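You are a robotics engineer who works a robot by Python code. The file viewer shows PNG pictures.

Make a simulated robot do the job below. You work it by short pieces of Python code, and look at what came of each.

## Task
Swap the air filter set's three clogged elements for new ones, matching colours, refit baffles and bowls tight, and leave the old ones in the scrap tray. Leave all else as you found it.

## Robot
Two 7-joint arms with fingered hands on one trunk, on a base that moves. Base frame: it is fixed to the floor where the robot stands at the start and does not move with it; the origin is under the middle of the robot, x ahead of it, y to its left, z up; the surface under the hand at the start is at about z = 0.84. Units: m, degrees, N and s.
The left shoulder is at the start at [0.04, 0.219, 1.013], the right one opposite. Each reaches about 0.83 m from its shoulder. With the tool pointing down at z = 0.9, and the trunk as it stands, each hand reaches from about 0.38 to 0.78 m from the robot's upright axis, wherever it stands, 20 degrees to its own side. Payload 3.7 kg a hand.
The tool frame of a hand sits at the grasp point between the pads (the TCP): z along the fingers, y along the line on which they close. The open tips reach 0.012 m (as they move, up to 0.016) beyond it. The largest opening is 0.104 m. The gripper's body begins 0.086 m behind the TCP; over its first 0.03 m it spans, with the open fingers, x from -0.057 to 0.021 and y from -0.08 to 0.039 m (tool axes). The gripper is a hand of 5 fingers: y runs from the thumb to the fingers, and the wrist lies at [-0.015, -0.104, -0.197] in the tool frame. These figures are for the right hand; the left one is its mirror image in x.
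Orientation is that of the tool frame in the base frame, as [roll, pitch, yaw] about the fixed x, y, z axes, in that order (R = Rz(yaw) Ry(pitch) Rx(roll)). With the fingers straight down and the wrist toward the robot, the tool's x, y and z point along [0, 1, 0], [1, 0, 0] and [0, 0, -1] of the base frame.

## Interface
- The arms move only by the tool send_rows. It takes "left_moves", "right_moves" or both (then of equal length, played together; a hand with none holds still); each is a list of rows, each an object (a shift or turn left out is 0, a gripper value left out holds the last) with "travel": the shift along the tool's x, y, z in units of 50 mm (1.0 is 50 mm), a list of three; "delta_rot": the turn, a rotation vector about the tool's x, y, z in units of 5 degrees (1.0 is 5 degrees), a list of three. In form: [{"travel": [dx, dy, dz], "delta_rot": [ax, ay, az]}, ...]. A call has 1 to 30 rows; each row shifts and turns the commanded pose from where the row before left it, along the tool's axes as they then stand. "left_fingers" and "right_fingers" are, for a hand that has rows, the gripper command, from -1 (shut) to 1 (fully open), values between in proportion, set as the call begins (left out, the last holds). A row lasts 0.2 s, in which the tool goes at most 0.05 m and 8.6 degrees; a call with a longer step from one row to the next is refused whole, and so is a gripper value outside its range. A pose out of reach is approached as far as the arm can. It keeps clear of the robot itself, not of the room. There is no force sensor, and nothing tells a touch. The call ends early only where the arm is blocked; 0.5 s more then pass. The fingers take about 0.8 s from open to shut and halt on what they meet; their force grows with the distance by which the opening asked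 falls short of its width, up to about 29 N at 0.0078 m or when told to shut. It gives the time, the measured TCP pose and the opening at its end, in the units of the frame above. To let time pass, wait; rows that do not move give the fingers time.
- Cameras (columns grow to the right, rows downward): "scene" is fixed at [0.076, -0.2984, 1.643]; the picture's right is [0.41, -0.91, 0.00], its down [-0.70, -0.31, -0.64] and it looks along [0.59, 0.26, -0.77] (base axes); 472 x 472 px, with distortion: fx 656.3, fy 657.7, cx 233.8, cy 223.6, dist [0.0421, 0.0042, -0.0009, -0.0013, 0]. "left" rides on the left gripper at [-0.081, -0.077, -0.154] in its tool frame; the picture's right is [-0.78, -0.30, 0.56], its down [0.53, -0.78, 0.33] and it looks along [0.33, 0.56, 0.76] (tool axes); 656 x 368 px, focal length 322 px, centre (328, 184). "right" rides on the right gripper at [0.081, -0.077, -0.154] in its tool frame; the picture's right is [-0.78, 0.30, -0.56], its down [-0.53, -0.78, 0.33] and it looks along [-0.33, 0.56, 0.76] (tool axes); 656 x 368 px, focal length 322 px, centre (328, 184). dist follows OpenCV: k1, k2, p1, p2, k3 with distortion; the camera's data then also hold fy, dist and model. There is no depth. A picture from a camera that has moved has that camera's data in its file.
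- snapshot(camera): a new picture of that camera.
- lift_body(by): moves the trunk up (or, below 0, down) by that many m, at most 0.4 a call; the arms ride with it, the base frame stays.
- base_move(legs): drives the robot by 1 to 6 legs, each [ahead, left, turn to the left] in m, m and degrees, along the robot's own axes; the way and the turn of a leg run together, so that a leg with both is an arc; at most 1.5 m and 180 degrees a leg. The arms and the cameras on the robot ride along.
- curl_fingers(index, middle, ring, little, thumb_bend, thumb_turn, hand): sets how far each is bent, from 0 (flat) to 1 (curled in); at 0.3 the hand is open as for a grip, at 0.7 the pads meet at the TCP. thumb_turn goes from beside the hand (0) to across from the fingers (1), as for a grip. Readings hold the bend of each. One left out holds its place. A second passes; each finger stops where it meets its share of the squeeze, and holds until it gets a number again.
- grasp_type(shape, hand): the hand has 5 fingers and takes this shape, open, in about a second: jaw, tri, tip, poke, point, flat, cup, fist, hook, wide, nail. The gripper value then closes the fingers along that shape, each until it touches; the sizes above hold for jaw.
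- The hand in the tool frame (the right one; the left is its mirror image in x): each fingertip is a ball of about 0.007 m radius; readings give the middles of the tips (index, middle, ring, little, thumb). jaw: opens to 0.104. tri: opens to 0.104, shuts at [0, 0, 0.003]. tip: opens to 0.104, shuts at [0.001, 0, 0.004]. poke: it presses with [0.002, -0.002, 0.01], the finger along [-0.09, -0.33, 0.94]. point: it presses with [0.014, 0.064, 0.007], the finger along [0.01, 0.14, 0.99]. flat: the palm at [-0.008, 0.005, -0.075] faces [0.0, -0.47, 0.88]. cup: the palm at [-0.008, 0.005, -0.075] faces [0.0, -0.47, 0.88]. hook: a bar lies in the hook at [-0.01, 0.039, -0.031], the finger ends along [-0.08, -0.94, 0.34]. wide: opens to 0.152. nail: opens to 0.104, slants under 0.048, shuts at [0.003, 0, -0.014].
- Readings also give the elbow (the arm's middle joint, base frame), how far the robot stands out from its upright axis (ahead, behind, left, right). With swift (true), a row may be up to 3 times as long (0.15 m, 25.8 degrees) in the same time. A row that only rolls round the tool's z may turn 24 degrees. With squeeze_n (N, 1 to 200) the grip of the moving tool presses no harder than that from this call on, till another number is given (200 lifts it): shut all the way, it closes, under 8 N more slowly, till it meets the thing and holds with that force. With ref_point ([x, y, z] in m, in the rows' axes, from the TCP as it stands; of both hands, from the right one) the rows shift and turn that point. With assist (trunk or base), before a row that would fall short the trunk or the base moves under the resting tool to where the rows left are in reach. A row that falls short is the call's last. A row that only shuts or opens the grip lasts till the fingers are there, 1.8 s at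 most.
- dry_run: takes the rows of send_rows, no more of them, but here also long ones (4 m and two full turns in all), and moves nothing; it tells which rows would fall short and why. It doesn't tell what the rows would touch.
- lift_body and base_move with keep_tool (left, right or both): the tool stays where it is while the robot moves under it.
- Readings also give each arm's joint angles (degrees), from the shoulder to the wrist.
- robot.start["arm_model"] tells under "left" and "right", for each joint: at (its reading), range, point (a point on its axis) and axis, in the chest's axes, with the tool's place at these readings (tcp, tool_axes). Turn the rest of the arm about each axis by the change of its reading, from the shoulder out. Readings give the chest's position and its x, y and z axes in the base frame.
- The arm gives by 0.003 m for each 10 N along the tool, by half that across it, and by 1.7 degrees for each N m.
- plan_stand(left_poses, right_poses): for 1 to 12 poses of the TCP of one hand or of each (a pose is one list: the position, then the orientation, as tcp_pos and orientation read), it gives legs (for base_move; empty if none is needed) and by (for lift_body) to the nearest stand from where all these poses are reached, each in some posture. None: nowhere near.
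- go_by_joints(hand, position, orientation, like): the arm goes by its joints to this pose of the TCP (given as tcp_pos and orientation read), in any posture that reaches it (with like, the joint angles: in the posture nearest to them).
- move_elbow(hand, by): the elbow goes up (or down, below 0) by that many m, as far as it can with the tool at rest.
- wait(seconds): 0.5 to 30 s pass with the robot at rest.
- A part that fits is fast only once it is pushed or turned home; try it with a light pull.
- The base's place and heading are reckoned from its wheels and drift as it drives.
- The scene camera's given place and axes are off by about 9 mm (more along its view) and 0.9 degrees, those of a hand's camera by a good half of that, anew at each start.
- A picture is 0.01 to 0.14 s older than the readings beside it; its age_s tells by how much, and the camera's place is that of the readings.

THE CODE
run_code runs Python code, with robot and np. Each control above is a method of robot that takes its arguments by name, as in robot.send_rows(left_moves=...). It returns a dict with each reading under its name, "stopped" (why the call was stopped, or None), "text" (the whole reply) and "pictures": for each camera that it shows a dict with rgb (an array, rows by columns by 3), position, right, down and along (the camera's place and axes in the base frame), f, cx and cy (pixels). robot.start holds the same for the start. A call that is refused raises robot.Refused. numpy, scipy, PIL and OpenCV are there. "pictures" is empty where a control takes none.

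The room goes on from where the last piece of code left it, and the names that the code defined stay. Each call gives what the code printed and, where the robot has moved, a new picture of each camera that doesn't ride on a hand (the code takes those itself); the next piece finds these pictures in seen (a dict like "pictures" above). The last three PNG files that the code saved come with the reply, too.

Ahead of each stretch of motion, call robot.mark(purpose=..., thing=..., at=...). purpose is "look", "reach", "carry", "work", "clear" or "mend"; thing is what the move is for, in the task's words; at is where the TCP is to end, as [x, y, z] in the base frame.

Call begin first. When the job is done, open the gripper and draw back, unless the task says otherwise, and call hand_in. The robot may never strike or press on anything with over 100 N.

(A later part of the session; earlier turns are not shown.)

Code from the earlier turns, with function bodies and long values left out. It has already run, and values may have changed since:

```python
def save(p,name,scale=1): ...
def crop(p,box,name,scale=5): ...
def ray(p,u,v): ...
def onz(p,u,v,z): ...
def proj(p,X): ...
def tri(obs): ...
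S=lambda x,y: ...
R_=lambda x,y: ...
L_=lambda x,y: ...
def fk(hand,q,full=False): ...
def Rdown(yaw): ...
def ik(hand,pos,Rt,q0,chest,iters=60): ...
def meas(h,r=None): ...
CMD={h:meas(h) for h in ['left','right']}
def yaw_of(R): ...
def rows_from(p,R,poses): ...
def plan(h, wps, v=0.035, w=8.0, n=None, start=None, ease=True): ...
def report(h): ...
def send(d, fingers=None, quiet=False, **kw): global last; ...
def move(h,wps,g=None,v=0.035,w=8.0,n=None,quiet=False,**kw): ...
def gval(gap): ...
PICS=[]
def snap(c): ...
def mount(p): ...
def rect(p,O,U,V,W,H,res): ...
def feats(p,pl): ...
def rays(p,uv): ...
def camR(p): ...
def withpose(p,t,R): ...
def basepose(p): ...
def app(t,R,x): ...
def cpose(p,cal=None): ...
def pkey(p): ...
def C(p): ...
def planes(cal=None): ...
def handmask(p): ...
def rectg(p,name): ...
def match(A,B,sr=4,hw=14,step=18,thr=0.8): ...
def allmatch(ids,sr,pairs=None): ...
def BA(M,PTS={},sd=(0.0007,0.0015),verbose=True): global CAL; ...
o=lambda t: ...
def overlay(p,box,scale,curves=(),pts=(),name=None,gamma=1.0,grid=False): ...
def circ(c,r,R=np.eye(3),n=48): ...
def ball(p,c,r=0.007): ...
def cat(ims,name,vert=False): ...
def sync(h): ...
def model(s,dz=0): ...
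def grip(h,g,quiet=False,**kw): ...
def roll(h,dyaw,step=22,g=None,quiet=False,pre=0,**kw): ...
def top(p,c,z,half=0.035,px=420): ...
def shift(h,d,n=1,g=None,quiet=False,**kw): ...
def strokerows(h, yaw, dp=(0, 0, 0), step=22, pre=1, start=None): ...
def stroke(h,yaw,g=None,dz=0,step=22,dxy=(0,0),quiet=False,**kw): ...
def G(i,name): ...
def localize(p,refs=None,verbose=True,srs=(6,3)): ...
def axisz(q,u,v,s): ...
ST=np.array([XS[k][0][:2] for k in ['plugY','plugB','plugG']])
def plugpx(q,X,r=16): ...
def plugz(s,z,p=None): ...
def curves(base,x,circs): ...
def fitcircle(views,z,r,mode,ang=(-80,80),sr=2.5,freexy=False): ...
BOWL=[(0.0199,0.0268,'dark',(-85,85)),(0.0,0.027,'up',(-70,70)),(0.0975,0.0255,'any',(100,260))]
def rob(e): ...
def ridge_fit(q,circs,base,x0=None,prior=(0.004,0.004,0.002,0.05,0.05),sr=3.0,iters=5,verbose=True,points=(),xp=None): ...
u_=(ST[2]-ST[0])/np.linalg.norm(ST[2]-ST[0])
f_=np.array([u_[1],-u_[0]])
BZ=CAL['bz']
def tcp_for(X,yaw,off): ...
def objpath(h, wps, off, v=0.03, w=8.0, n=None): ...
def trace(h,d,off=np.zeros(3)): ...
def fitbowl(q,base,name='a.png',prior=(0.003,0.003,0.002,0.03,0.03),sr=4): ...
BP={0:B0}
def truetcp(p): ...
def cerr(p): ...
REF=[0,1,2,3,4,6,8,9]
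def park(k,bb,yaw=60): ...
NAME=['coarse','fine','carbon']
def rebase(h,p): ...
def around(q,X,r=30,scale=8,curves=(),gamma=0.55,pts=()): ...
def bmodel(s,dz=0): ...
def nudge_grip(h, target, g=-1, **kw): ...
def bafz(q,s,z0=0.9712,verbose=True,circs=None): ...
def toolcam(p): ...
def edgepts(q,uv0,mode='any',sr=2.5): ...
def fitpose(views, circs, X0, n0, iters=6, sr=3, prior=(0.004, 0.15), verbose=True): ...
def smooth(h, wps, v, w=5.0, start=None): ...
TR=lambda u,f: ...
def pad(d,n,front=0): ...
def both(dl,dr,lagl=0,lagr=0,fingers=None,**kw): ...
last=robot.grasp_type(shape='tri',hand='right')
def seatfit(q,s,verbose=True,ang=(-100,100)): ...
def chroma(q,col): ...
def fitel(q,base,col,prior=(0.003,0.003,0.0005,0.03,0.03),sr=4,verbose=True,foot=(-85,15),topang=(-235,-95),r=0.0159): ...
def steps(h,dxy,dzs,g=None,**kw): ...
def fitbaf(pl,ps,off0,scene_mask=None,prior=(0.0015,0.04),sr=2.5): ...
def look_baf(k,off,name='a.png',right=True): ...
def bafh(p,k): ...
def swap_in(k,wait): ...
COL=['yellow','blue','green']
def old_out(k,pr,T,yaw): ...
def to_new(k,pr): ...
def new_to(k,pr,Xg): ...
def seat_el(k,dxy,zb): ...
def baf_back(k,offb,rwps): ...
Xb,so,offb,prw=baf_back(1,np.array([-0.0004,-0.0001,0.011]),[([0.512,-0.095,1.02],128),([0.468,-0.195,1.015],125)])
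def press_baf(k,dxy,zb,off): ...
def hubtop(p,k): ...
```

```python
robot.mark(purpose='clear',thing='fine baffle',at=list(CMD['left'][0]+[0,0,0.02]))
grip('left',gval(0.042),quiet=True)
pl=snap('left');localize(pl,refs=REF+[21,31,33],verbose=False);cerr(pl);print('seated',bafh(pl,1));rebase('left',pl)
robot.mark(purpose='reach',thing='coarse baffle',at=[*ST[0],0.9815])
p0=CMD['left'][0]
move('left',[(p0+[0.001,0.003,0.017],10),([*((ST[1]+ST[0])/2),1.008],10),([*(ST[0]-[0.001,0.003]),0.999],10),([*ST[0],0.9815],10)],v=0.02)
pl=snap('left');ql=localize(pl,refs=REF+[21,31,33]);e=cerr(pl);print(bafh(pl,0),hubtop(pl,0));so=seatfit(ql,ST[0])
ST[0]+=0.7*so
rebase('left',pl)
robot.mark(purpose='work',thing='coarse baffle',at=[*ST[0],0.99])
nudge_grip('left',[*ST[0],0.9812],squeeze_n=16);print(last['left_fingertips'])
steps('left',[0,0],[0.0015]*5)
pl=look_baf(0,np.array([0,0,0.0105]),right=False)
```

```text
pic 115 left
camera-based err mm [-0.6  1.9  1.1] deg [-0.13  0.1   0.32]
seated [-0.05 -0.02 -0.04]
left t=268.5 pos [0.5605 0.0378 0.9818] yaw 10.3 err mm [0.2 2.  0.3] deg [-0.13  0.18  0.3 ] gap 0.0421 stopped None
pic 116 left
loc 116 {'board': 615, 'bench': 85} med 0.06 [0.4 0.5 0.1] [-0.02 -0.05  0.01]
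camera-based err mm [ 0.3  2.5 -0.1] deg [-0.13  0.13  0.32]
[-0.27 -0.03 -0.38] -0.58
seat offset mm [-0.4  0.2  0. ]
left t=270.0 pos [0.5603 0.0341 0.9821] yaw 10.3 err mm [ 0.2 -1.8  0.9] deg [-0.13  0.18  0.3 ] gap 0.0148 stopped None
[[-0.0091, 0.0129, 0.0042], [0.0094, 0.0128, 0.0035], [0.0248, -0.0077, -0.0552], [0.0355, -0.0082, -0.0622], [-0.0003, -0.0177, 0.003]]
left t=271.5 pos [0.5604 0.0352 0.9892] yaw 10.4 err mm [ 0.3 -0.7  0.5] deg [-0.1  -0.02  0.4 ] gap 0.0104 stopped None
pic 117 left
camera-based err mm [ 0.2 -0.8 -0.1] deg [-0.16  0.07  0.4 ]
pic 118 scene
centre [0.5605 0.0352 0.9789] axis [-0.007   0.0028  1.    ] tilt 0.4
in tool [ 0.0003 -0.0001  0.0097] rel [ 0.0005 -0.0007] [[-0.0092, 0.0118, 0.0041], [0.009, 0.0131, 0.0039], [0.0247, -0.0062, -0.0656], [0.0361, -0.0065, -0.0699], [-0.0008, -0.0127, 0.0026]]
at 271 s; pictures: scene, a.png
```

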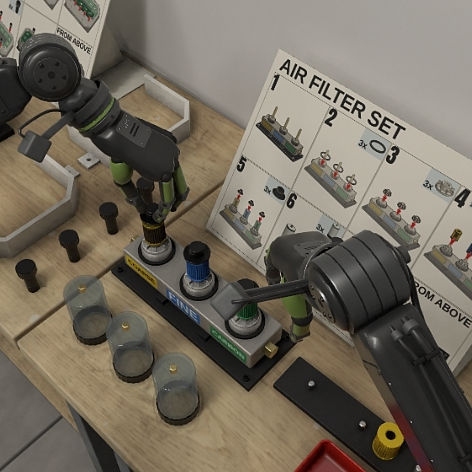

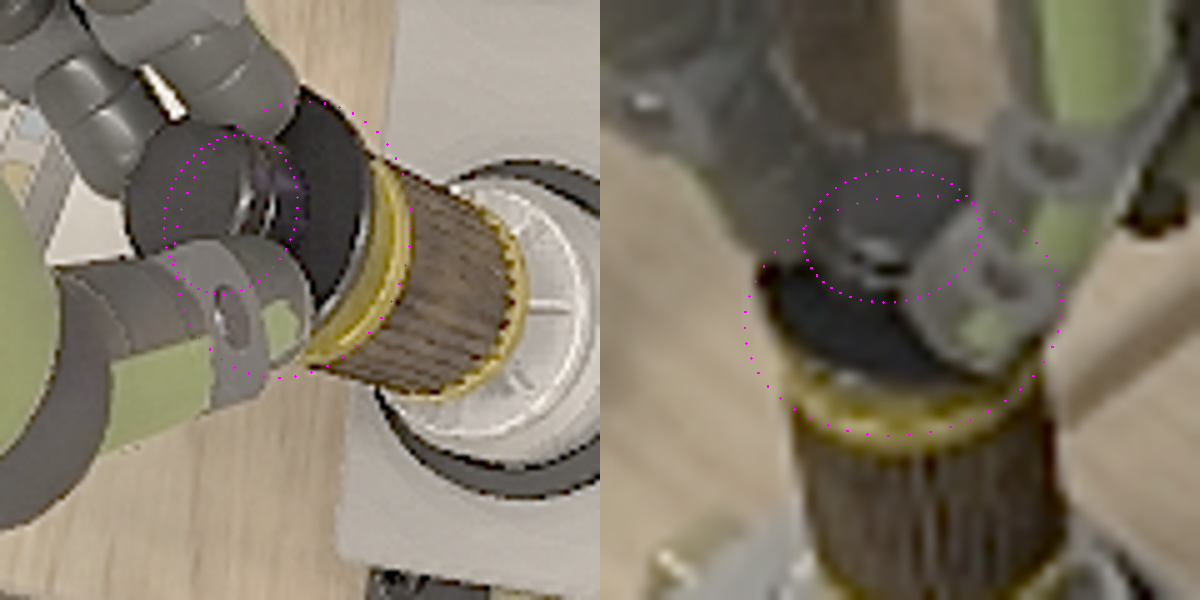

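```python
offb=np.array([0.0003,0.0002,0.0103])
rebase('right',PICS[114])
print(onz(C(0),188/2.4,292/2.4,BZ))
k=0;wait=np.array([0.54,0.19,1.03])
robot.mark(purpose='reach',thing='old yellow element',at=[*ST[0],0.959])
p0=CMD['left'][0]
dl=plan('left',[(p0+[0,0,0.016],10),(p0*0.6+wait*0.4+[0,0,0.018],10),(wait,10)],v=0.035)
dr=plan('right',[([*TR(0.11,0.003),1.02],128),([*(ST[k]+0.022*u_),1.014],130),([*ST[k],0.992],130),([*ST[k],0.959],130)],v=0.035)
t=robot.dry_run(left_moves=pad(dl,len(dr[0])+2)[0],right_moves=pad(dr,len(dr[0])+2,2)[0])['text'];print(t.split('\n')[0]);assert t.startswith('every')
both(dl,dr,lagr=2)
pr=snap('right');qr=localize(pr,refs=REF+[21,31,33,42]);cerr(pr);seatfit(qr,ST[k])
overlay(qr,(220,130,420,330),4.5,[circ([*ST[k],0.929],0.015),circ([*ST[k],0.969],0.015)],gamma=0.7,name='a.png');
```

```text
[0.8044 0.3309 0.8425]
every row is in reach
left t=274.9 pos [0.5396 0.1886 1.0309] yaw 10.3 err mm [-0.4 -1.4  0.9] deg [-0.23  0.16  0.3 ] gap 0.0111 stopped None
right t=274.9 pos [0.5596 0.0354 0.9583] yaw 130.3 err mm [-0.5 -0.5 -0.7] deg [-0.16 -0.27  0.3 ] gap 0.0484 stopped None
pic 119 right
loc 119 {'bench': 105} med 0.17 [0.5 0.8 1.2] [-0.06  0.03  0.03]
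camera-based err mm [ 0.5 -1.5 -1.6] deg [-0.2  -0.27  0.23]
seat offset mm [ 0.1 -0.1 -0. ]
at 275 s; pictures: scene, a.png
```

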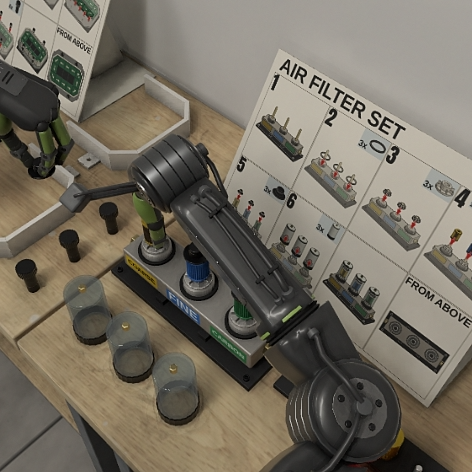

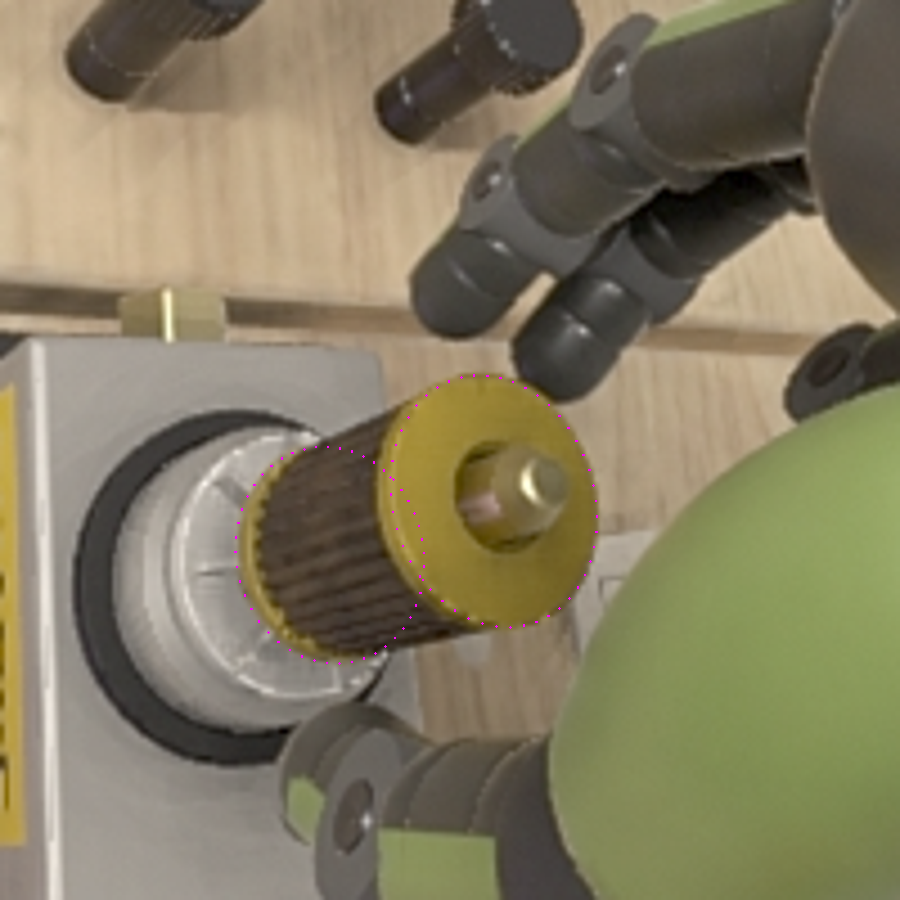

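```python
rebase('right',pr)
nudge_grip('right',[*(ST[0]+[0.0003,0.0003]),0.959],squeeze_n=10);print(last['right_fingertips'])
T2=TR(0.40,0.128);yaw=150
robot.mark(purpose='carry',thing='old yellow element',at=[*T2,0.8755])
p0=CMD['right'][0]
wp=[(p0+[0,0,0.025],130),(p0+[0,0,0.056],130),([*TR(0.025,0.006),1.033],131),([*TR(0.2,0.06),1.028],139),([*(T2-0.04*u_-0.012*f_),0.945],yaw-2),([*T2,0.9],yaw),([*T2,0.8755],yaw)]
d=plan('right',wp,v=0.034);t=robot.dry_run(right_moves=d[0])['text'];assert t.startswith('every'),t
send({'right':d})
pr=snap('right');qr=localize(pr,refs=REF+[21,31,33,42]);cerr(pr);print(last['right_fingertips']);save(pr,'a.png',2)
```

```text
right t=276.4 pos [0.5597 0.0368 0.9599] yaw 130.3 err mm [-0.7  0.6  0.9] deg [-0.16 -0.27  0.3 ] gap 0.0244 stopped None
[[0.0093, 0.0184, 0.0035], [-0.01, 0.0199, 0.0037], [-0.0255, -0.0063, -0.0576], [-0.0359, -0.0075, -0.0644], [0.0003, -0.0207, 0.0022]]
right t=280.3 pos [ 0.2974 -0.2944  0.8775] yaw 150.2 err mm [-4.6  1.   2. ] deg [0.05 0.09 0.2 ] gap 0.0228 stopped None
pic 120 right
loc 120 {'board': 603, 'bench': 209} med 0.09 [ 1.3 -0.2  2. ] [-0.05  0.03  0.04]
camera-based err mm [-2.4  1.5  1.3] deg [0.03 0.08 0.12]
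[[0.009, 0.0163, 0.0029], [-0.0084, 0.0176, 0.0033], [-0.0247, -0.0036, -0.066], [-0.037, -0.0055, -0.0708], [0.0007, -0.0193, 0.003]]
at 280 s; pictures: scene, a.png
```

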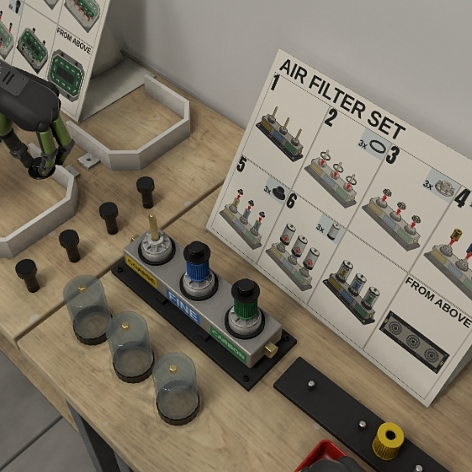

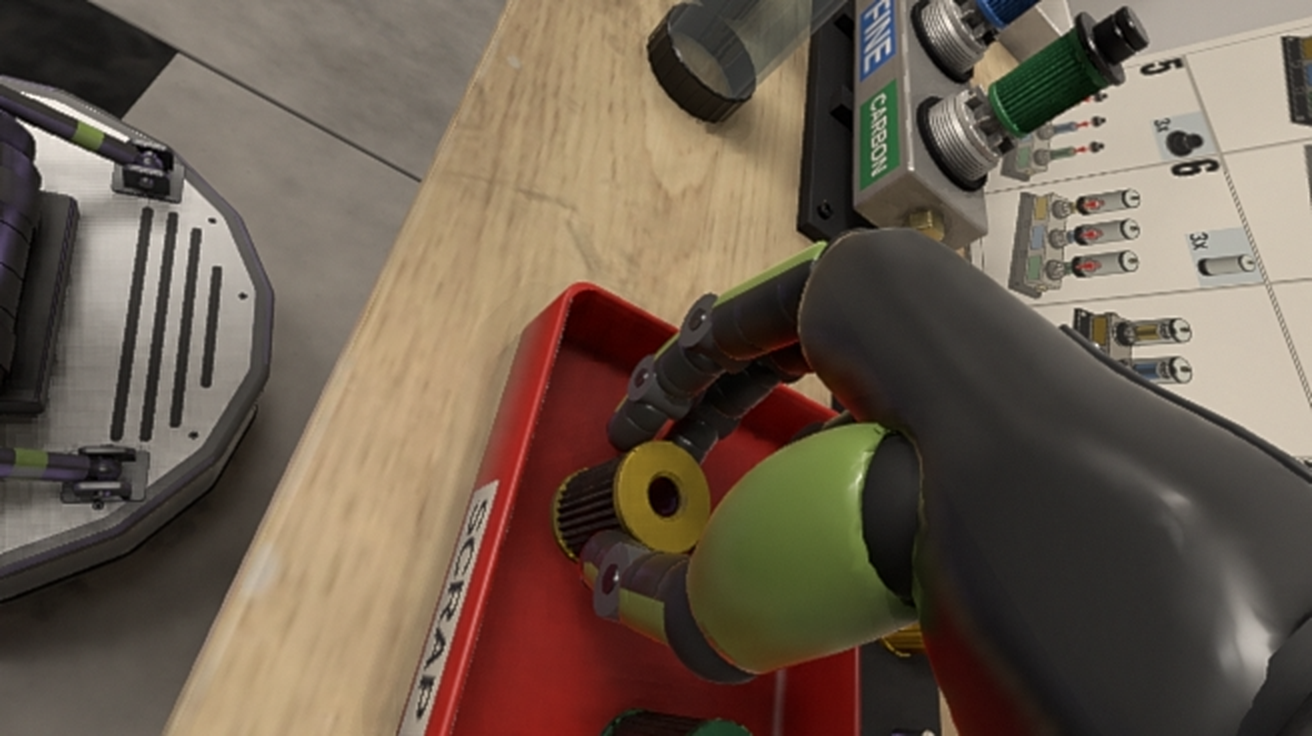

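```python
pr,Xg=to_new(0,pr)
```

```text
right t=284.6 pos [ 0.4305 -0.3429  0.8813] yaw 130.0 err mm [-0.8 -1.  -0.7] deg [-0.09 -0.21  0.  ] gap 0.0467 stopped None
pic 121 right
loc 121 {'board': 240, 'bench': 183} med 0.12 [ 0.6 -0.4  1.3] [-0.07 -0.04 -0.04]
camera-based err mm [ 0.4 -0.9 -1.3] deg [-0.16 -0.14  0.01]
fit mm [-0.2 -0.   0.4] tilt [0.05 0.1 ] med px [0.18, 0.23]
[ 0.4311 -0.3419  0.8524]
at 285 s; pictures: scene, a.png
```

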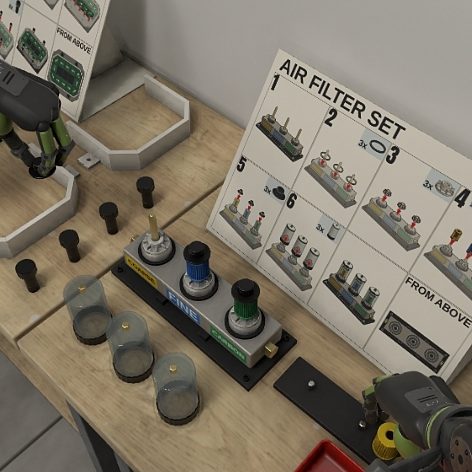

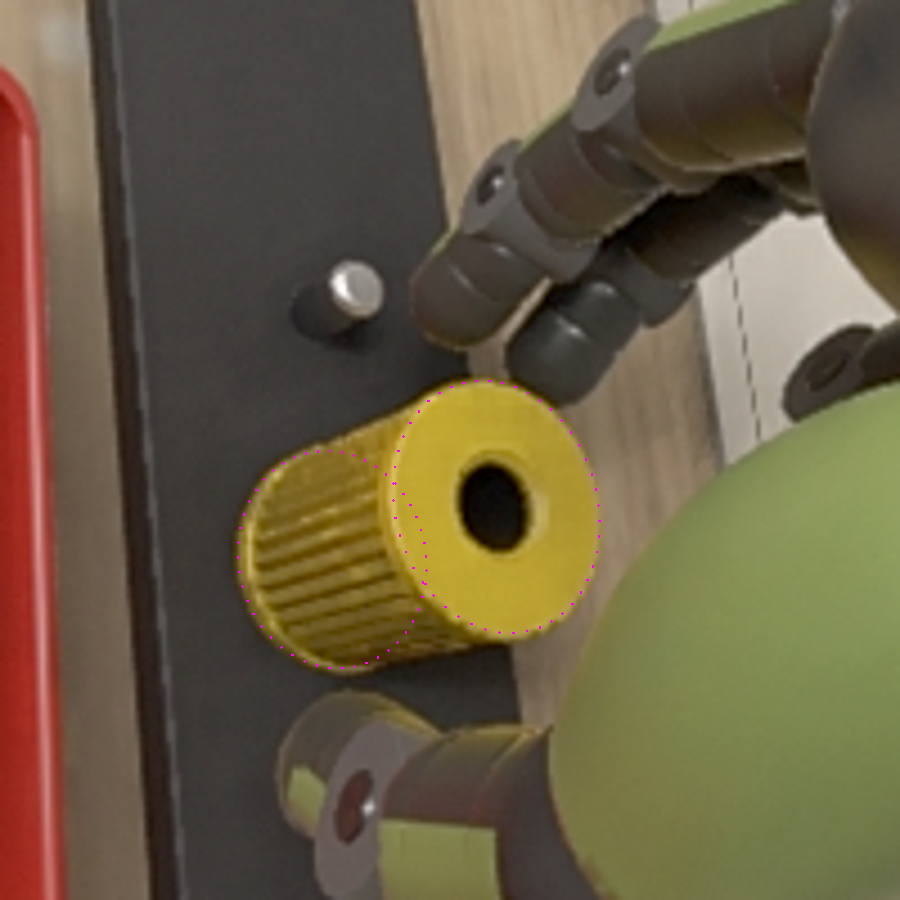

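```python
fo,zb=new_to(0,pr,Xg)
```

```text
right t=286.1 pos [ 0.4309 -0.342   0.8822] yaw 130.0 err mm [-0.6 -0.5  0.2] deg [-0.09 -0.21  0.  ] gap 0.0258 stopped None
[[0.0079, 0.0168, 0.004], [-0.0089, 0.0189, 0.0049], [-0.025, -0.007, -0.056], [-0.0366, -0.0092, -0.0618], [0.0003, -0.0223, 0.0027]]
pic 122 right
camera-based err mm [-0.3 -0.1 -0.4] deg [-0.15 -0.11  0.07]
fit mm [ 0.5 -1.6  0.1] tilt [0.22 0.8 ] med px [0.18, 0.3]
right t=289.9 pos [0.5601 0.0344 1.0154] yaw 130.0 err mm [ 0.  -1.5 -1.6] deg [-0.08 -0.06 -0.  ] gap 0.0227 stopped None
pic 123 right
loc 123 {'bench': 112} med 0.17 [ 1.1 -0.5  0.5] [ 0.08  0.03 -0.1 ]
camera-based err mm [ 1.4 -1.3 -1. ] deg [-0.09 -0.13  0.11]
pic 124 scene
[[0.0074, 0.0156, 0.0036], [-0.0082, 0.0176, 0.0044], [-0.0253, -0.0049, -0.0652], [-0.037, -0.0044, -0.0698], [0.0003, -0.0206, 0.0026]]
seat offset mm [ 0.  -0.3 -0. ]
fit mm [ 2.1 -4.1 -0. ] tilt [-0.98  0.02] med px [0.2, 0.23]
tilt [-1.2 -0.8] foot off mm [ 2.4 -3.9] zb 0.9861722893337919
fit mm [ 2.6 -2.6  0. ] tilt [ 0. -0.] med px [0.38]
at 290 s; pictures: scene, a.png
```

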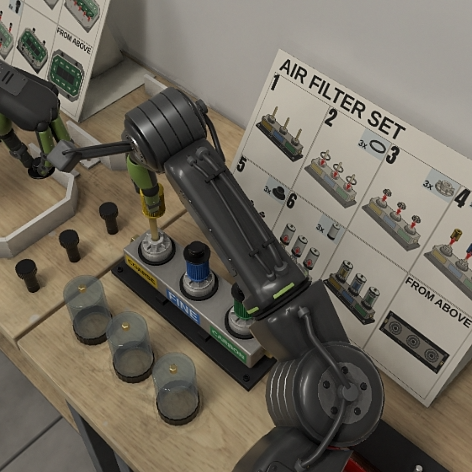

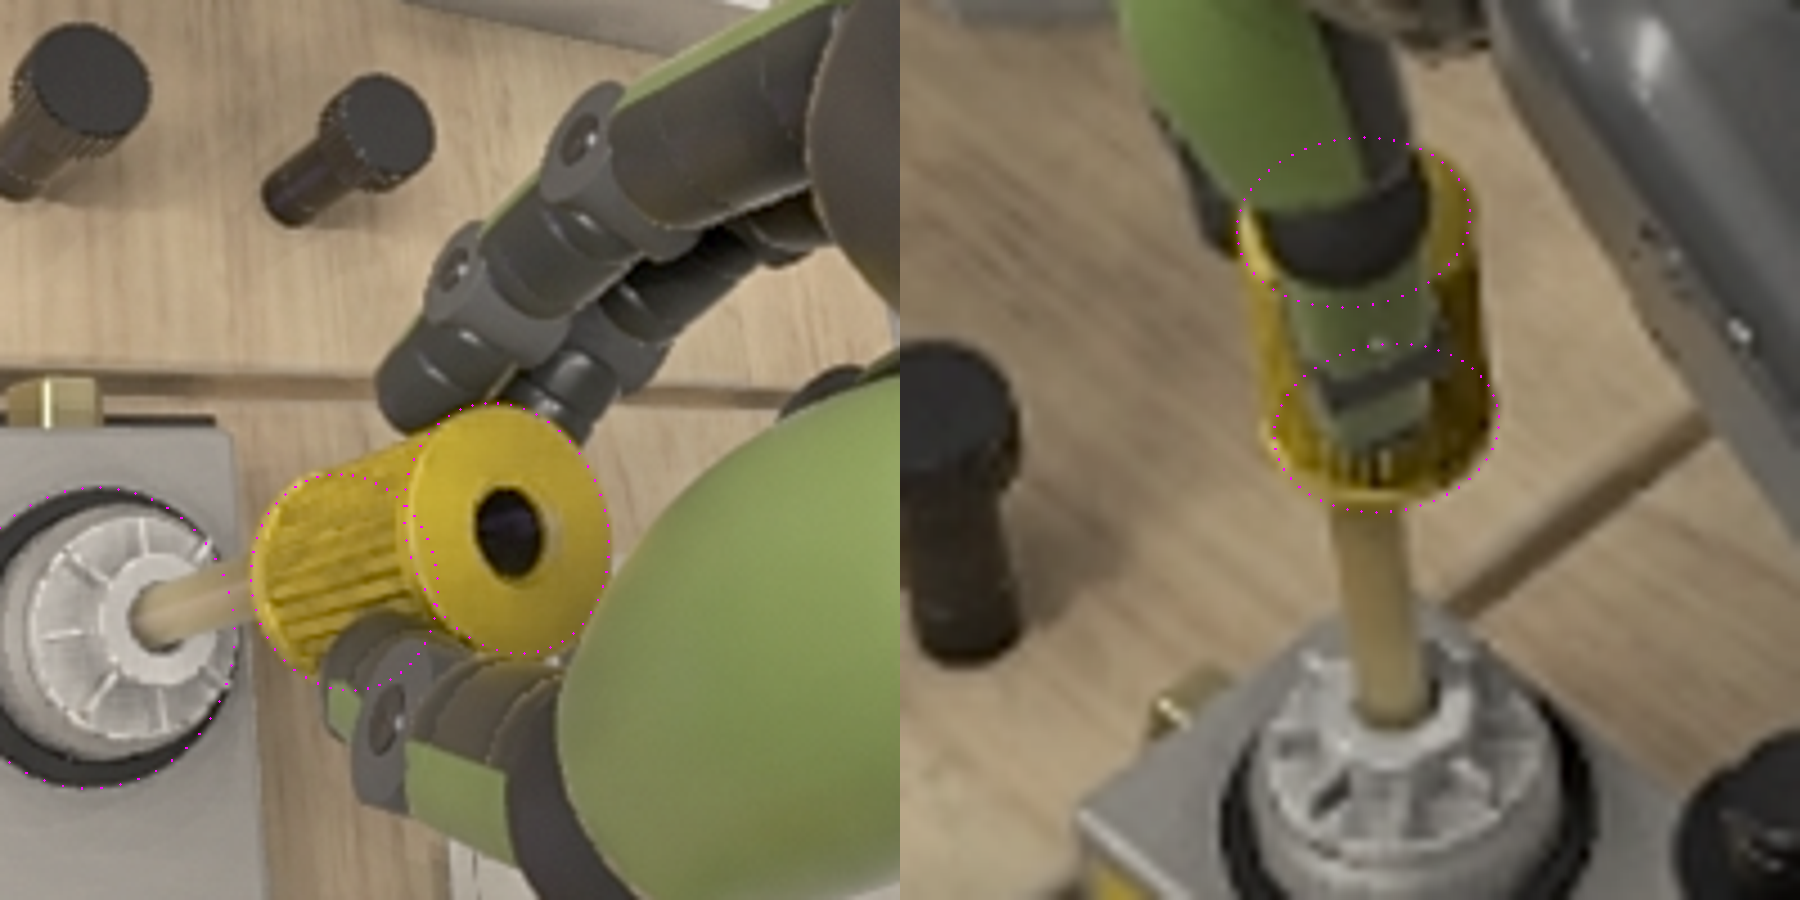

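```python
steps('right',[-0.0024,0.0033],[-0.003,-0.002])
pr=snap('right');qr=localize(pr,refs=REF+[21,31,33,42]);cerr(pr);ps=snap('scene')
zb2=zb+truetcp(pr)[0][2]-truetcp(PICS[123])[0][2];so=seatfit(qr,ST[0]);print(zb2)
X,x,cv=fitel(qr,[*ST[0],zb2],'yellow')
xs=ridge_fit(chroma(C(ps),'yellow'),[(0.0005,0.0155,'down',(-90,-30)),(0.0005,0.0155,'down',(30,90))],[*ST[0],zb2],prior=(0.003,0.003,0.0003,1e-4,1e-4),sr=2)
cv0=[circ([*ST[0],zb2],0.015),circ([*ST[0],zb2+0.04],0.015)]
cat([overlay(qr,(220,130,420,330),4.5,cv0+[circ([*ST[0],0.9003],0.027)],gamma=0.7),around(C(ps),[*ST[0],0.98],35,13,cv0+[circ([*ST[0],0.96],0.0045)],gamma=0.8)],'a.png');
```

```text
right t=290.8 pos [0.5582 0.0392 1.0133] yaw 130.0 err mm [ 0.5 -0.   1.3] deg [-0.08 -0.06 -0.  ] gap 0.0227 stopped None
pic 125 right
loc 125 {'bench': 116} med 0.15 [0.8 0.9 1.5] [ 0.    0.02 -0.13]
camera-based err mm [ 2.  -1.1  0.4] deg [-0.17 -0.1   0.09]
pic 126 scene
seat offset mm [ 0.1 -0.2 -0. ]
0.9826345260743237
fit mm [ 0.8 -0.5 -0.1] tilt [-1.06 -0.75] med px [0.38, 0.24]
fit mm [0.9 0.7 0. ] tilt [-0. -0.] med px [0.21, 0.21]
at 291 s; pictures: scene, a.png
```

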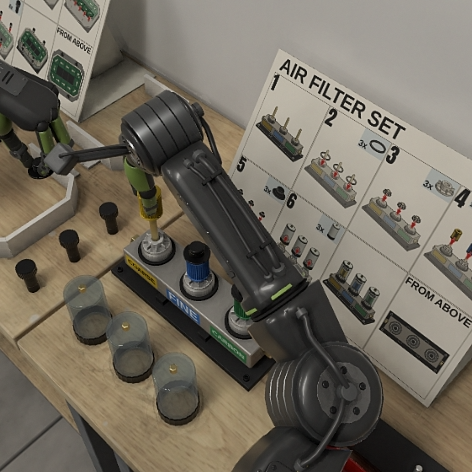

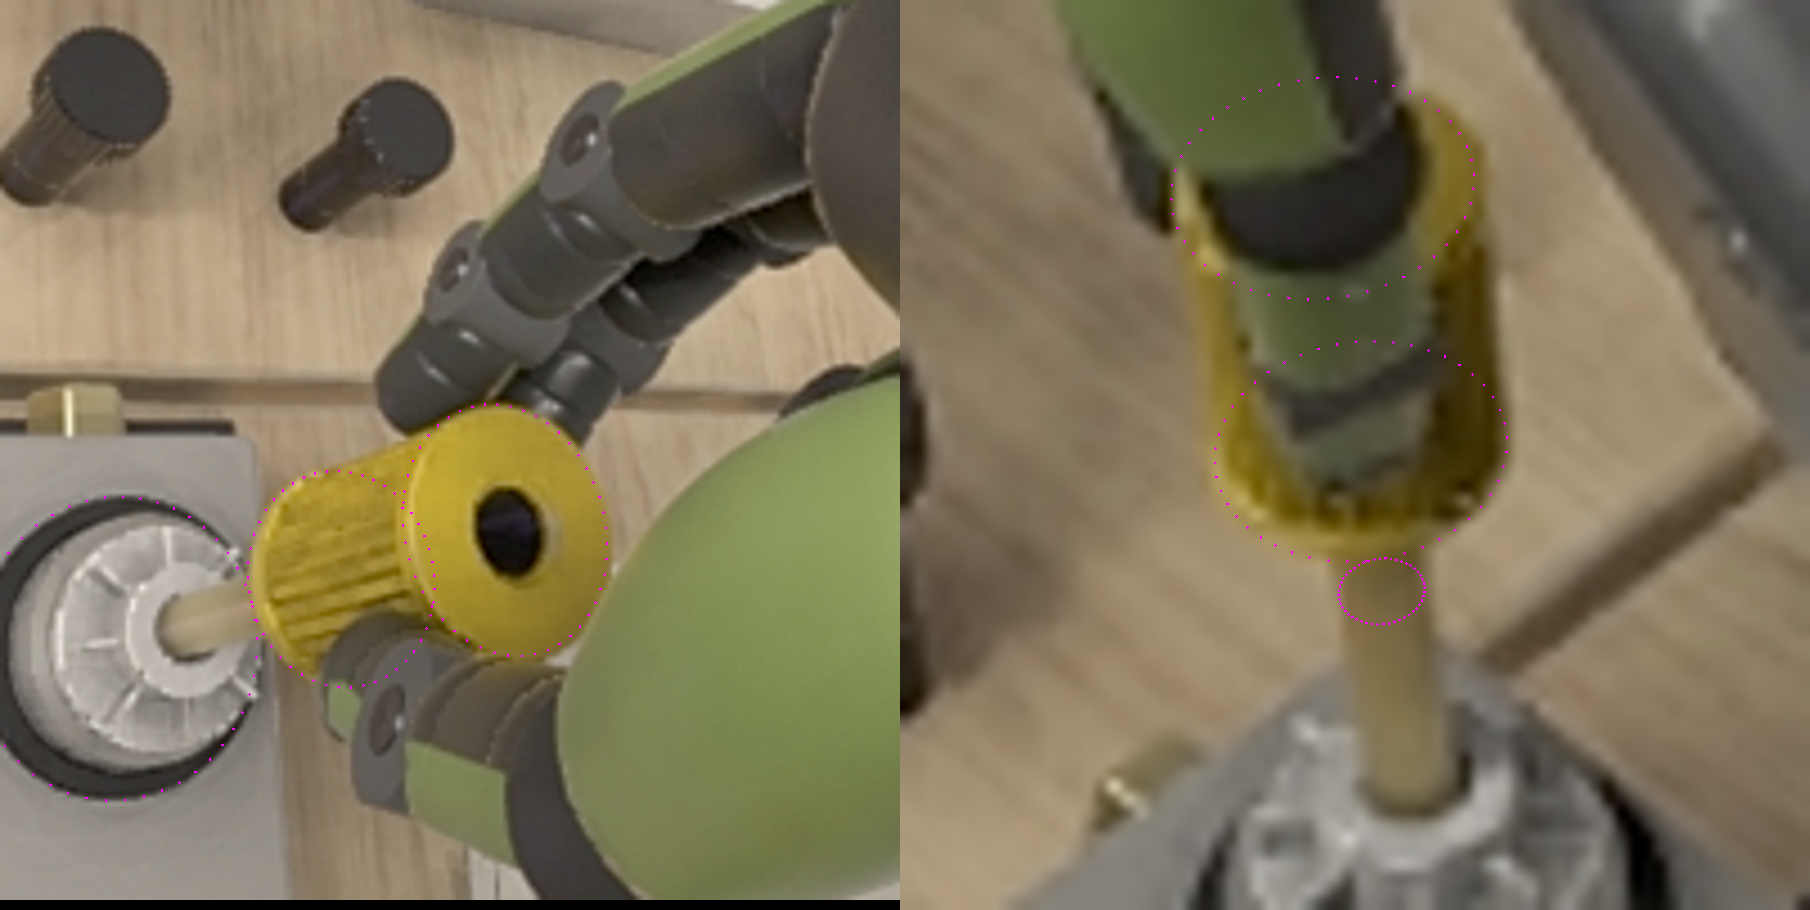

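```python
steps('right',[-0.0007,0.0],[-0.003,-0.003,-0.003,-0.004,-0.008,-0.011,-0.011,-0.007,-0.003,-0.002])
pr=snap('right');qr=localize(pr,refs=REF+[21,31,33,42]);cerr(pr);ps=snap('scene');print(last['right_fingertips'])
Xg,x,cv=fitel(qr,[*ST[0],0.929],'yellow',prior=(0.0005,0.0005,0.003,0.01,0.01));print(Xg)
cat([overlay(qr,(220,130,420,330),4.5,cv,gamma=0.7),around(C(ps),[*ST[0],0.95],45,10,cv,gamma=0.8)],'a.png');
```

```text
right t=293.1 pos [0.5568 0.0389 0.9578] yaw 130.0 err mm [-0.2 -0.3  0.8] deg [-0.01 -0.14  0.  ] gap 0.0229 stopped None
pic 127 right
loc 127 {'bench': 100} med 0.18 [ 1.2 -0.   1.2] [-0.   -0.03 -0.15]
camera-based err mm [ 1.5 -0.7  0.5] deg [-0.1  -0.13  0.13]
pic 128 scene
[[0.0074, 0.0156, 0.0036], [-0.0082, 0.0176, 0.0044], [-0.0253, -0.0049, -0.0652], [-0.037, -0.0044, -0.0698], [0.0003, -0.0206, 0.0026]]
fit mm [ 0.  -0.8 -0.6] tilt [-0.14 -0.05] med px [0.19, 1.64]
[0.5601 0.0351 0.9284]
at 293 s; pictures: scene, a.png
```

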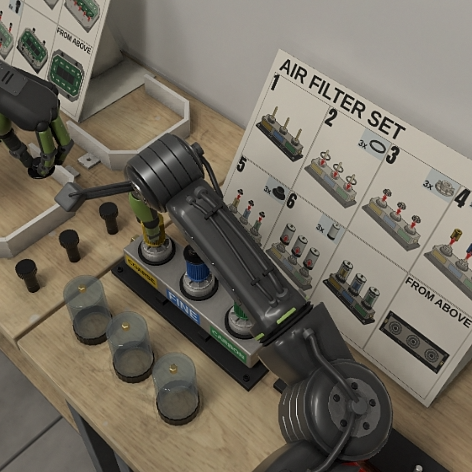

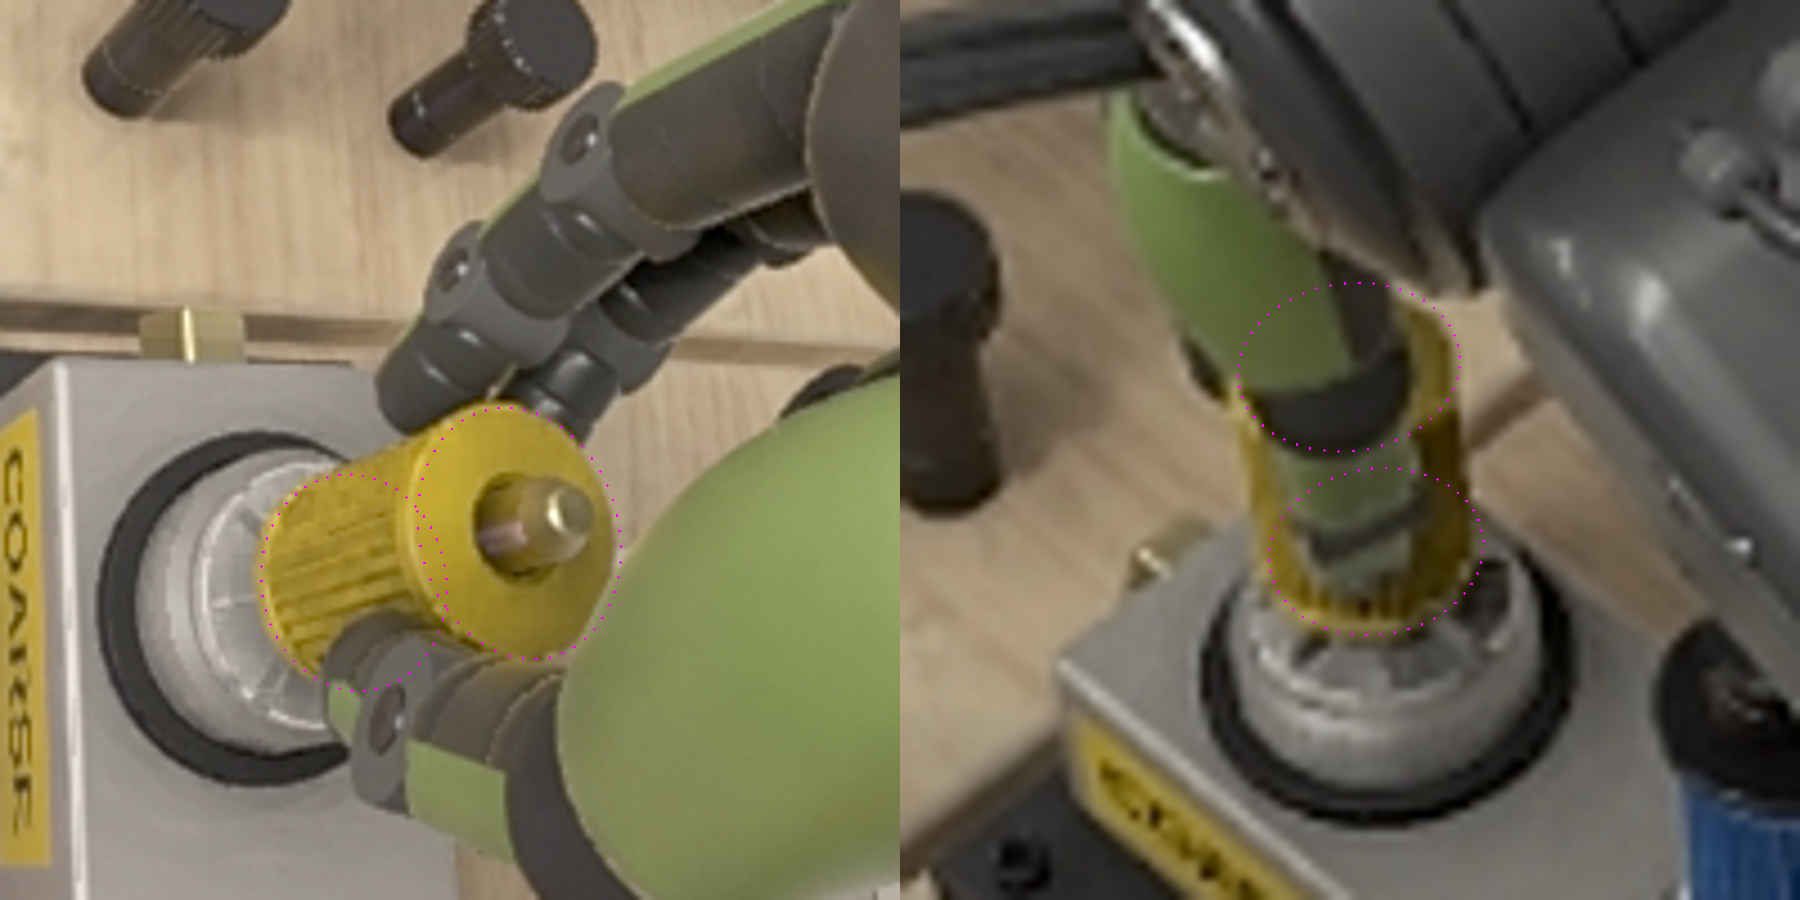

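```python
k=0
robot.mark(purpose='clear',thing='new yellow element',at=[0.39,-0.38,1.04])
grip('right',gval(0.048),quiet=True)
pl=snap('left');localize(pl,refs=REF+[21,31,33],verbose=True);cerr(pl)
(Xb,Rb),(t,R)=fitbaf(pl,None,offb);off=R.T@(Xb-t);print('in tool',off);rebase('left',pl)
off=(off+offb)/2
robot.mark(purpose='carry',thing='coarse baffle',at=list(tcp_for([*ST[k],0.9712],10,off)))
p0=CMD['right'][0]
dr=plan('right',[(p0+[0,0,0.038],130),([0.542,-0.015,1.022],130),([0.47,-0.2,1.035],130),([0.39,-0.38,1.04],130)],v=0.04)
w=CMD['left'][0]
dl=objpath('left',[([*(ST[k]*0.6+w[:2]*0.4),1.016],10),([*(ST[k]+[-0.001,0.003]),1.0],10),([*ST[k],0.9845],10)],off,v=0.03)
print(len(dl[0]),len(dr[0]))
both(dl,dr,lagl=4)
pl=snap('left');ql=localize(pl,refs=REF+[21,31,33]);cerr(pl);ps=snap('scene')
(Xb,Rb),(t,R)=fitbaf(pl,None,off);so=seatfit(ql,ST[k]);print('in tool',R.T@(Xb-t),'rel',Xb[:2]-ST[k],'by first in-hand offset',(t+R@offb)[:2]-ST[k],last['left_fingertips'])
cv=[circ(Xb,0.0178,Rb),circ(Xb+0.0135*Rb[:,2],0.0098,Rb),circ([*ST[k],0.969],0.015)]
cat([overlay(ql,(280,180,400,300),6,cv,gamma=0.5),around(C(ps),Xb,25,14,cv)],'a.png');
```

```text
pic 129 left
loc 129 {'board': 288, 'bench': 110} med 0.08 [ 0.2 -0.6 -0.2] [-0.05 -0.    0.11]
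camera-based err mm [ 0.5 -1.8  1.3] deg [-0.25  0.08  0.34]
centre [0.5412 0.188  1.0217] axis [-0.0111  0.0068  0.9999] tilt 0.7
in tool [0.0007 0.0003 0.0095]
6 13
left t=298.3 pos [0.5593 0.0328 0.9962] yaw 10.4 err mm [-0.2 -3.3  1.8] deg [-0.23  0.16  0.4 ] gap 0.0115 stopped None
right t=298.3 pos [ 0.3908 -0.3813  1.0396] yaw 130.0 err mm [ 0.8 -1.3 -0.4] deg [-0.08 -0.06 -0.  ] gap 0.0482 stopped None
pic 130 left
loc 130 {'board': 656, 'bench': 124} med 0.07 [0.7 1.2 0.9] [-0.08  0.03  0.13]
camera-based err mm [ 0.1 -2.3  0.2] deg [-0.1   0.11  0.34]
pic 131 scene
centre [0.5601 0.034  0.9856] axis [-0.014   0.0116  0.9998] tilt 1.0
seat offset mm [-0.1  0.1  0. ]
in tool [ 0.0006 -0.0001  0.009 ] rel [ 0.0001 -0.0019] by first in-hand offset [-0.0002 -0.0023] [[-0.0078, 0.0099, 0.004], [0.0095, 0.0134, 0.0035], [0.0241, -0.0039, -0.0658], [0.0371, -0.005, -0.071], [0.0009, -0.0136, 0.0032]]
at 298 s; pictures: scene, a.png
```

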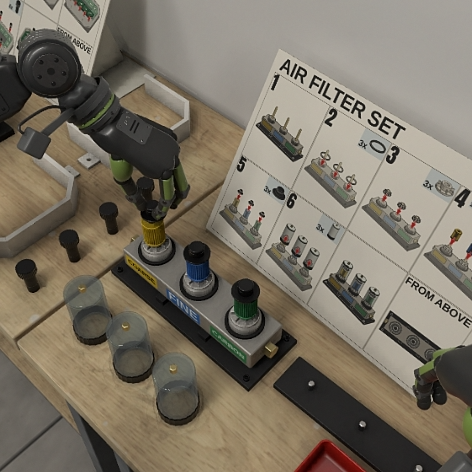

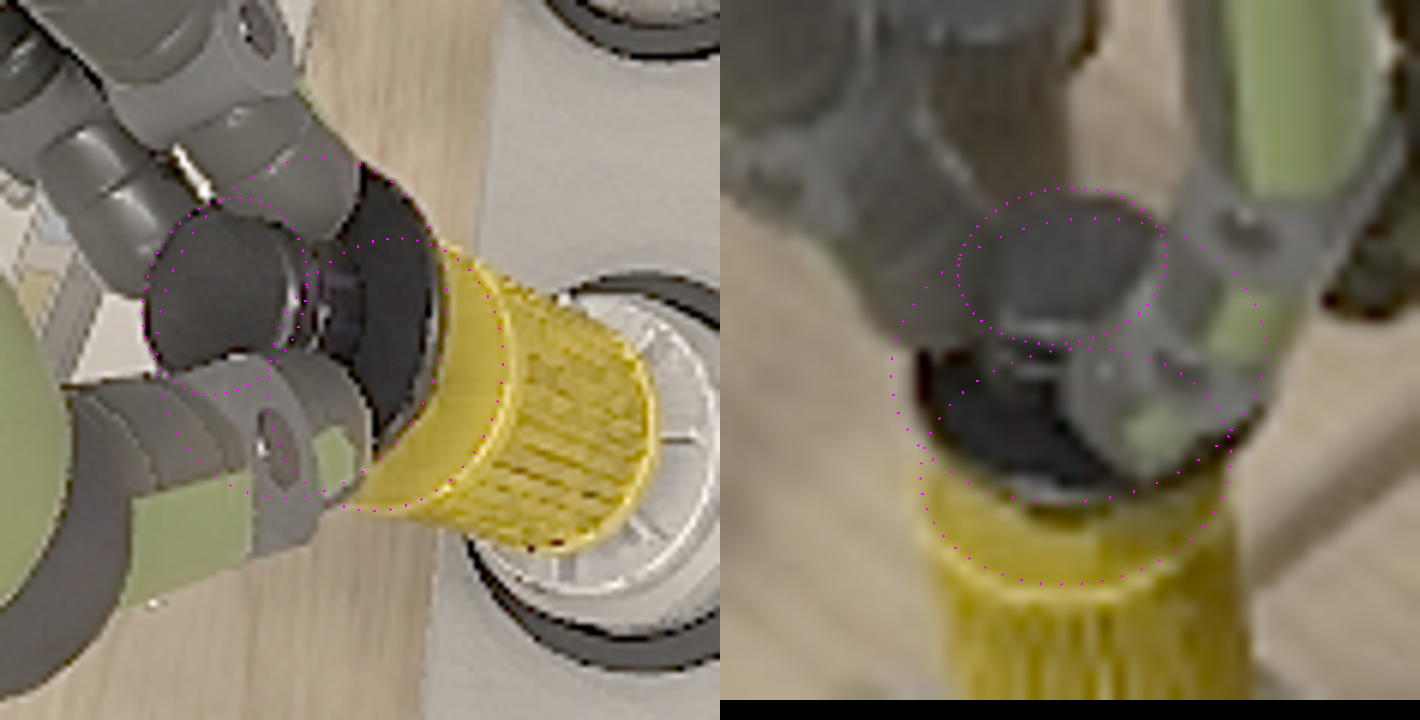

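```python
pl=press_baf(0,[-0.0005,0.0026],0.9846,offb)
if pl is not None: print(hubtop(pl,0),hubtop(PICS[-2] if PICS[-1]['cam']=='right' else PICS[-1],0))
```

```text
left t=299.8 pos [0.5574 0.0356 0.981 ] yaw 10.5 err mm [-1.6 -3.1 -0. ] deg [-0.12  0.08  0.5 ] gap 0.0119 stopped None
pic 132 left
camera-based err mm [-0.8 -2.4 -0.3] deg [-0.04  0.05  0.39]
height [-0.46  0.2  -0.23]
left t=300.6 pos [0.559  0.0364 0.981 ] yaw 10.7 err mm [-0.  -2.3  7. ] deg [-0.12 -0.43  0.7 ] gap 0.0118 stopped None
pic 133 left
camera-based err mm [-0.3 -2.   6. ] deg [-0.15 -0.26  0.58]
pressed [-0.47  0.21 -0.44]
left t=301.5 pos [0.5594 0.0359 0.9808] yaw 10.4 err mm [ 0.4 -2.8 -2.2] deg [0.08 0.12 0.4 ] gap 0.0117 stopped None
pic 134 left
camera-based err mm [ 0.1 -2.2 -2.2] deg [0.06 0.13 0.42]
pic 135 scene
centre [0.5593 0.0366 0.9719] axis [-0.0171  0.0077  0.9998] tilt 1.1
in tool [ 0.0002 -0.0001  0.0089] rel [-0.0007  0.0007] [[-0.01, 0.0091, 0.003], [0.0079, 0.0136, 0.0031], [0.0241, -0.0039, -0.0658], [0.0371, -0.005, -0.071], [0.0003, -0.0137, 0.0024]]
pic 136 right
pulled [-0.42  0.26 -0.01]
-0.37 -1.31
at 302 s; pictures: scene, a.png
```

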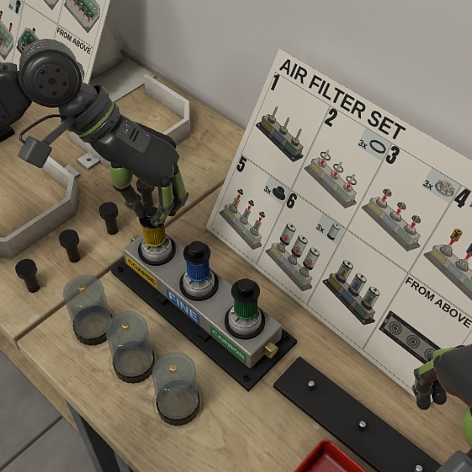

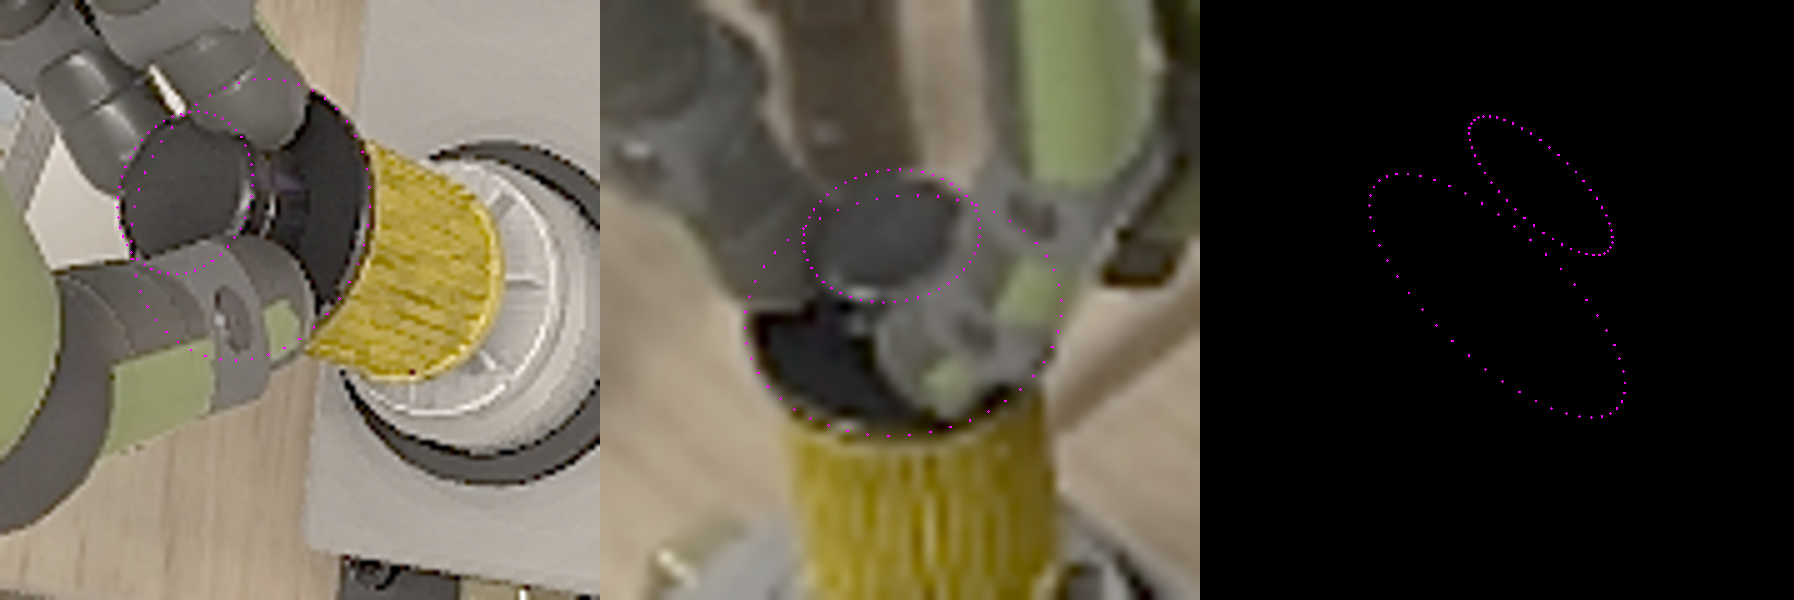

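```python
robot.mark(purpose='clear',thing='coarse baffle',at=list(CMD['left'][0]+[0,0,0.02]))
grip('left',gval(0.045),quiet=True)
pl=snap('left');localize(pl,refs=REF+[21,31,33],verbose=False);cerr(pl);print('seated',bafh(pl,0),hubtop(pl,0));rebase('left',pl)
B=BP[0][:2]
robot.mark(purpose='reach',thing='coarse bowl',at=[*B,0.925])
p0=CMD['left'][0]
move('left',[(p0+[-0.002,0.001,0.018],13),([0.51,0.052,1.008],35),([*(B+[0.008,-0.002]),0.975],62),([*B,0.953],69),([*B,0.925],70)],v=0.03,g=gval(0.068))
pl=snap('left');ql=localize(pl,refs=REF+[21,31,33]);cerr(pl)
def collar(q,base,sr=3):
    x=ridge_fit(q,[BOWL[0]],base,prior=(0.003,0.003,1e-5,1e-5,1e-5),sr=sr,verbose=False);return np.array(base[:2])+x[:2]
def plugxy(q,base):
    u,v,A=plugpx(q,np.array(base)+[0,0,0.1032]);return onz(q,u,v,base[2]+0.1032)[:2]
print(collar(ql,[*B,BZ]),plugxy(ql,[*B,BZ]),fitbowl(ql,[*B,BZ]))
for i,k_ in [(6,0),(8,0),(23,1),(33,2)]: print(i,(collar(C(i),[*ST[k_],0.8997])-ST[k_])*1000,(plugxy(C(i),[*ST[k_],0.8997])-ST[k_])*1000)
```

```text
pic 137 left
camera-based err mm [-0.5 -1.3 -1.5] deg [-0.14  0.06  0.35]
seated [-0.43  0.08 -0.15] -0.51
left t=306.6 pos [0.4397 0.0772 0.9253] yaw 70.1 err mm [0.6 0.3 0.3] deg [0.  0.  0.1] gap 0.0672 stopped None
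pic 138 left
loc 138 {'board': 29, 'bench': 68} med 0.16 [-0.4  0.1  0.2] [0.01 0.01 0.01]
camera-based err mm [0.9 0.6 0.3] deg [-0.    0.    0.08]
fit mm [ 0.1 -0.  -1.3] tilt [ 0.38 -0.8 ] med px [0.19, 0.44]
[0.4383 0.0765] [0.4367 0.0757] (array([0.4391, 0.0768, 0.8411]), array([ 0.0066, -0.0139]))
6 [ 0.0741 -0.0707] [0.0294 0.092 ]
8 [ 0.3337 -0.0434] [ 0.3817 -0.0036]
23 [ 0.2923 -0.2148] [ 0.2754 -0.0695]
33 [ 0.2141 -0.2208] [ 0.1529 -0.0324]
at 307 s; pictures: scene, a.png
```

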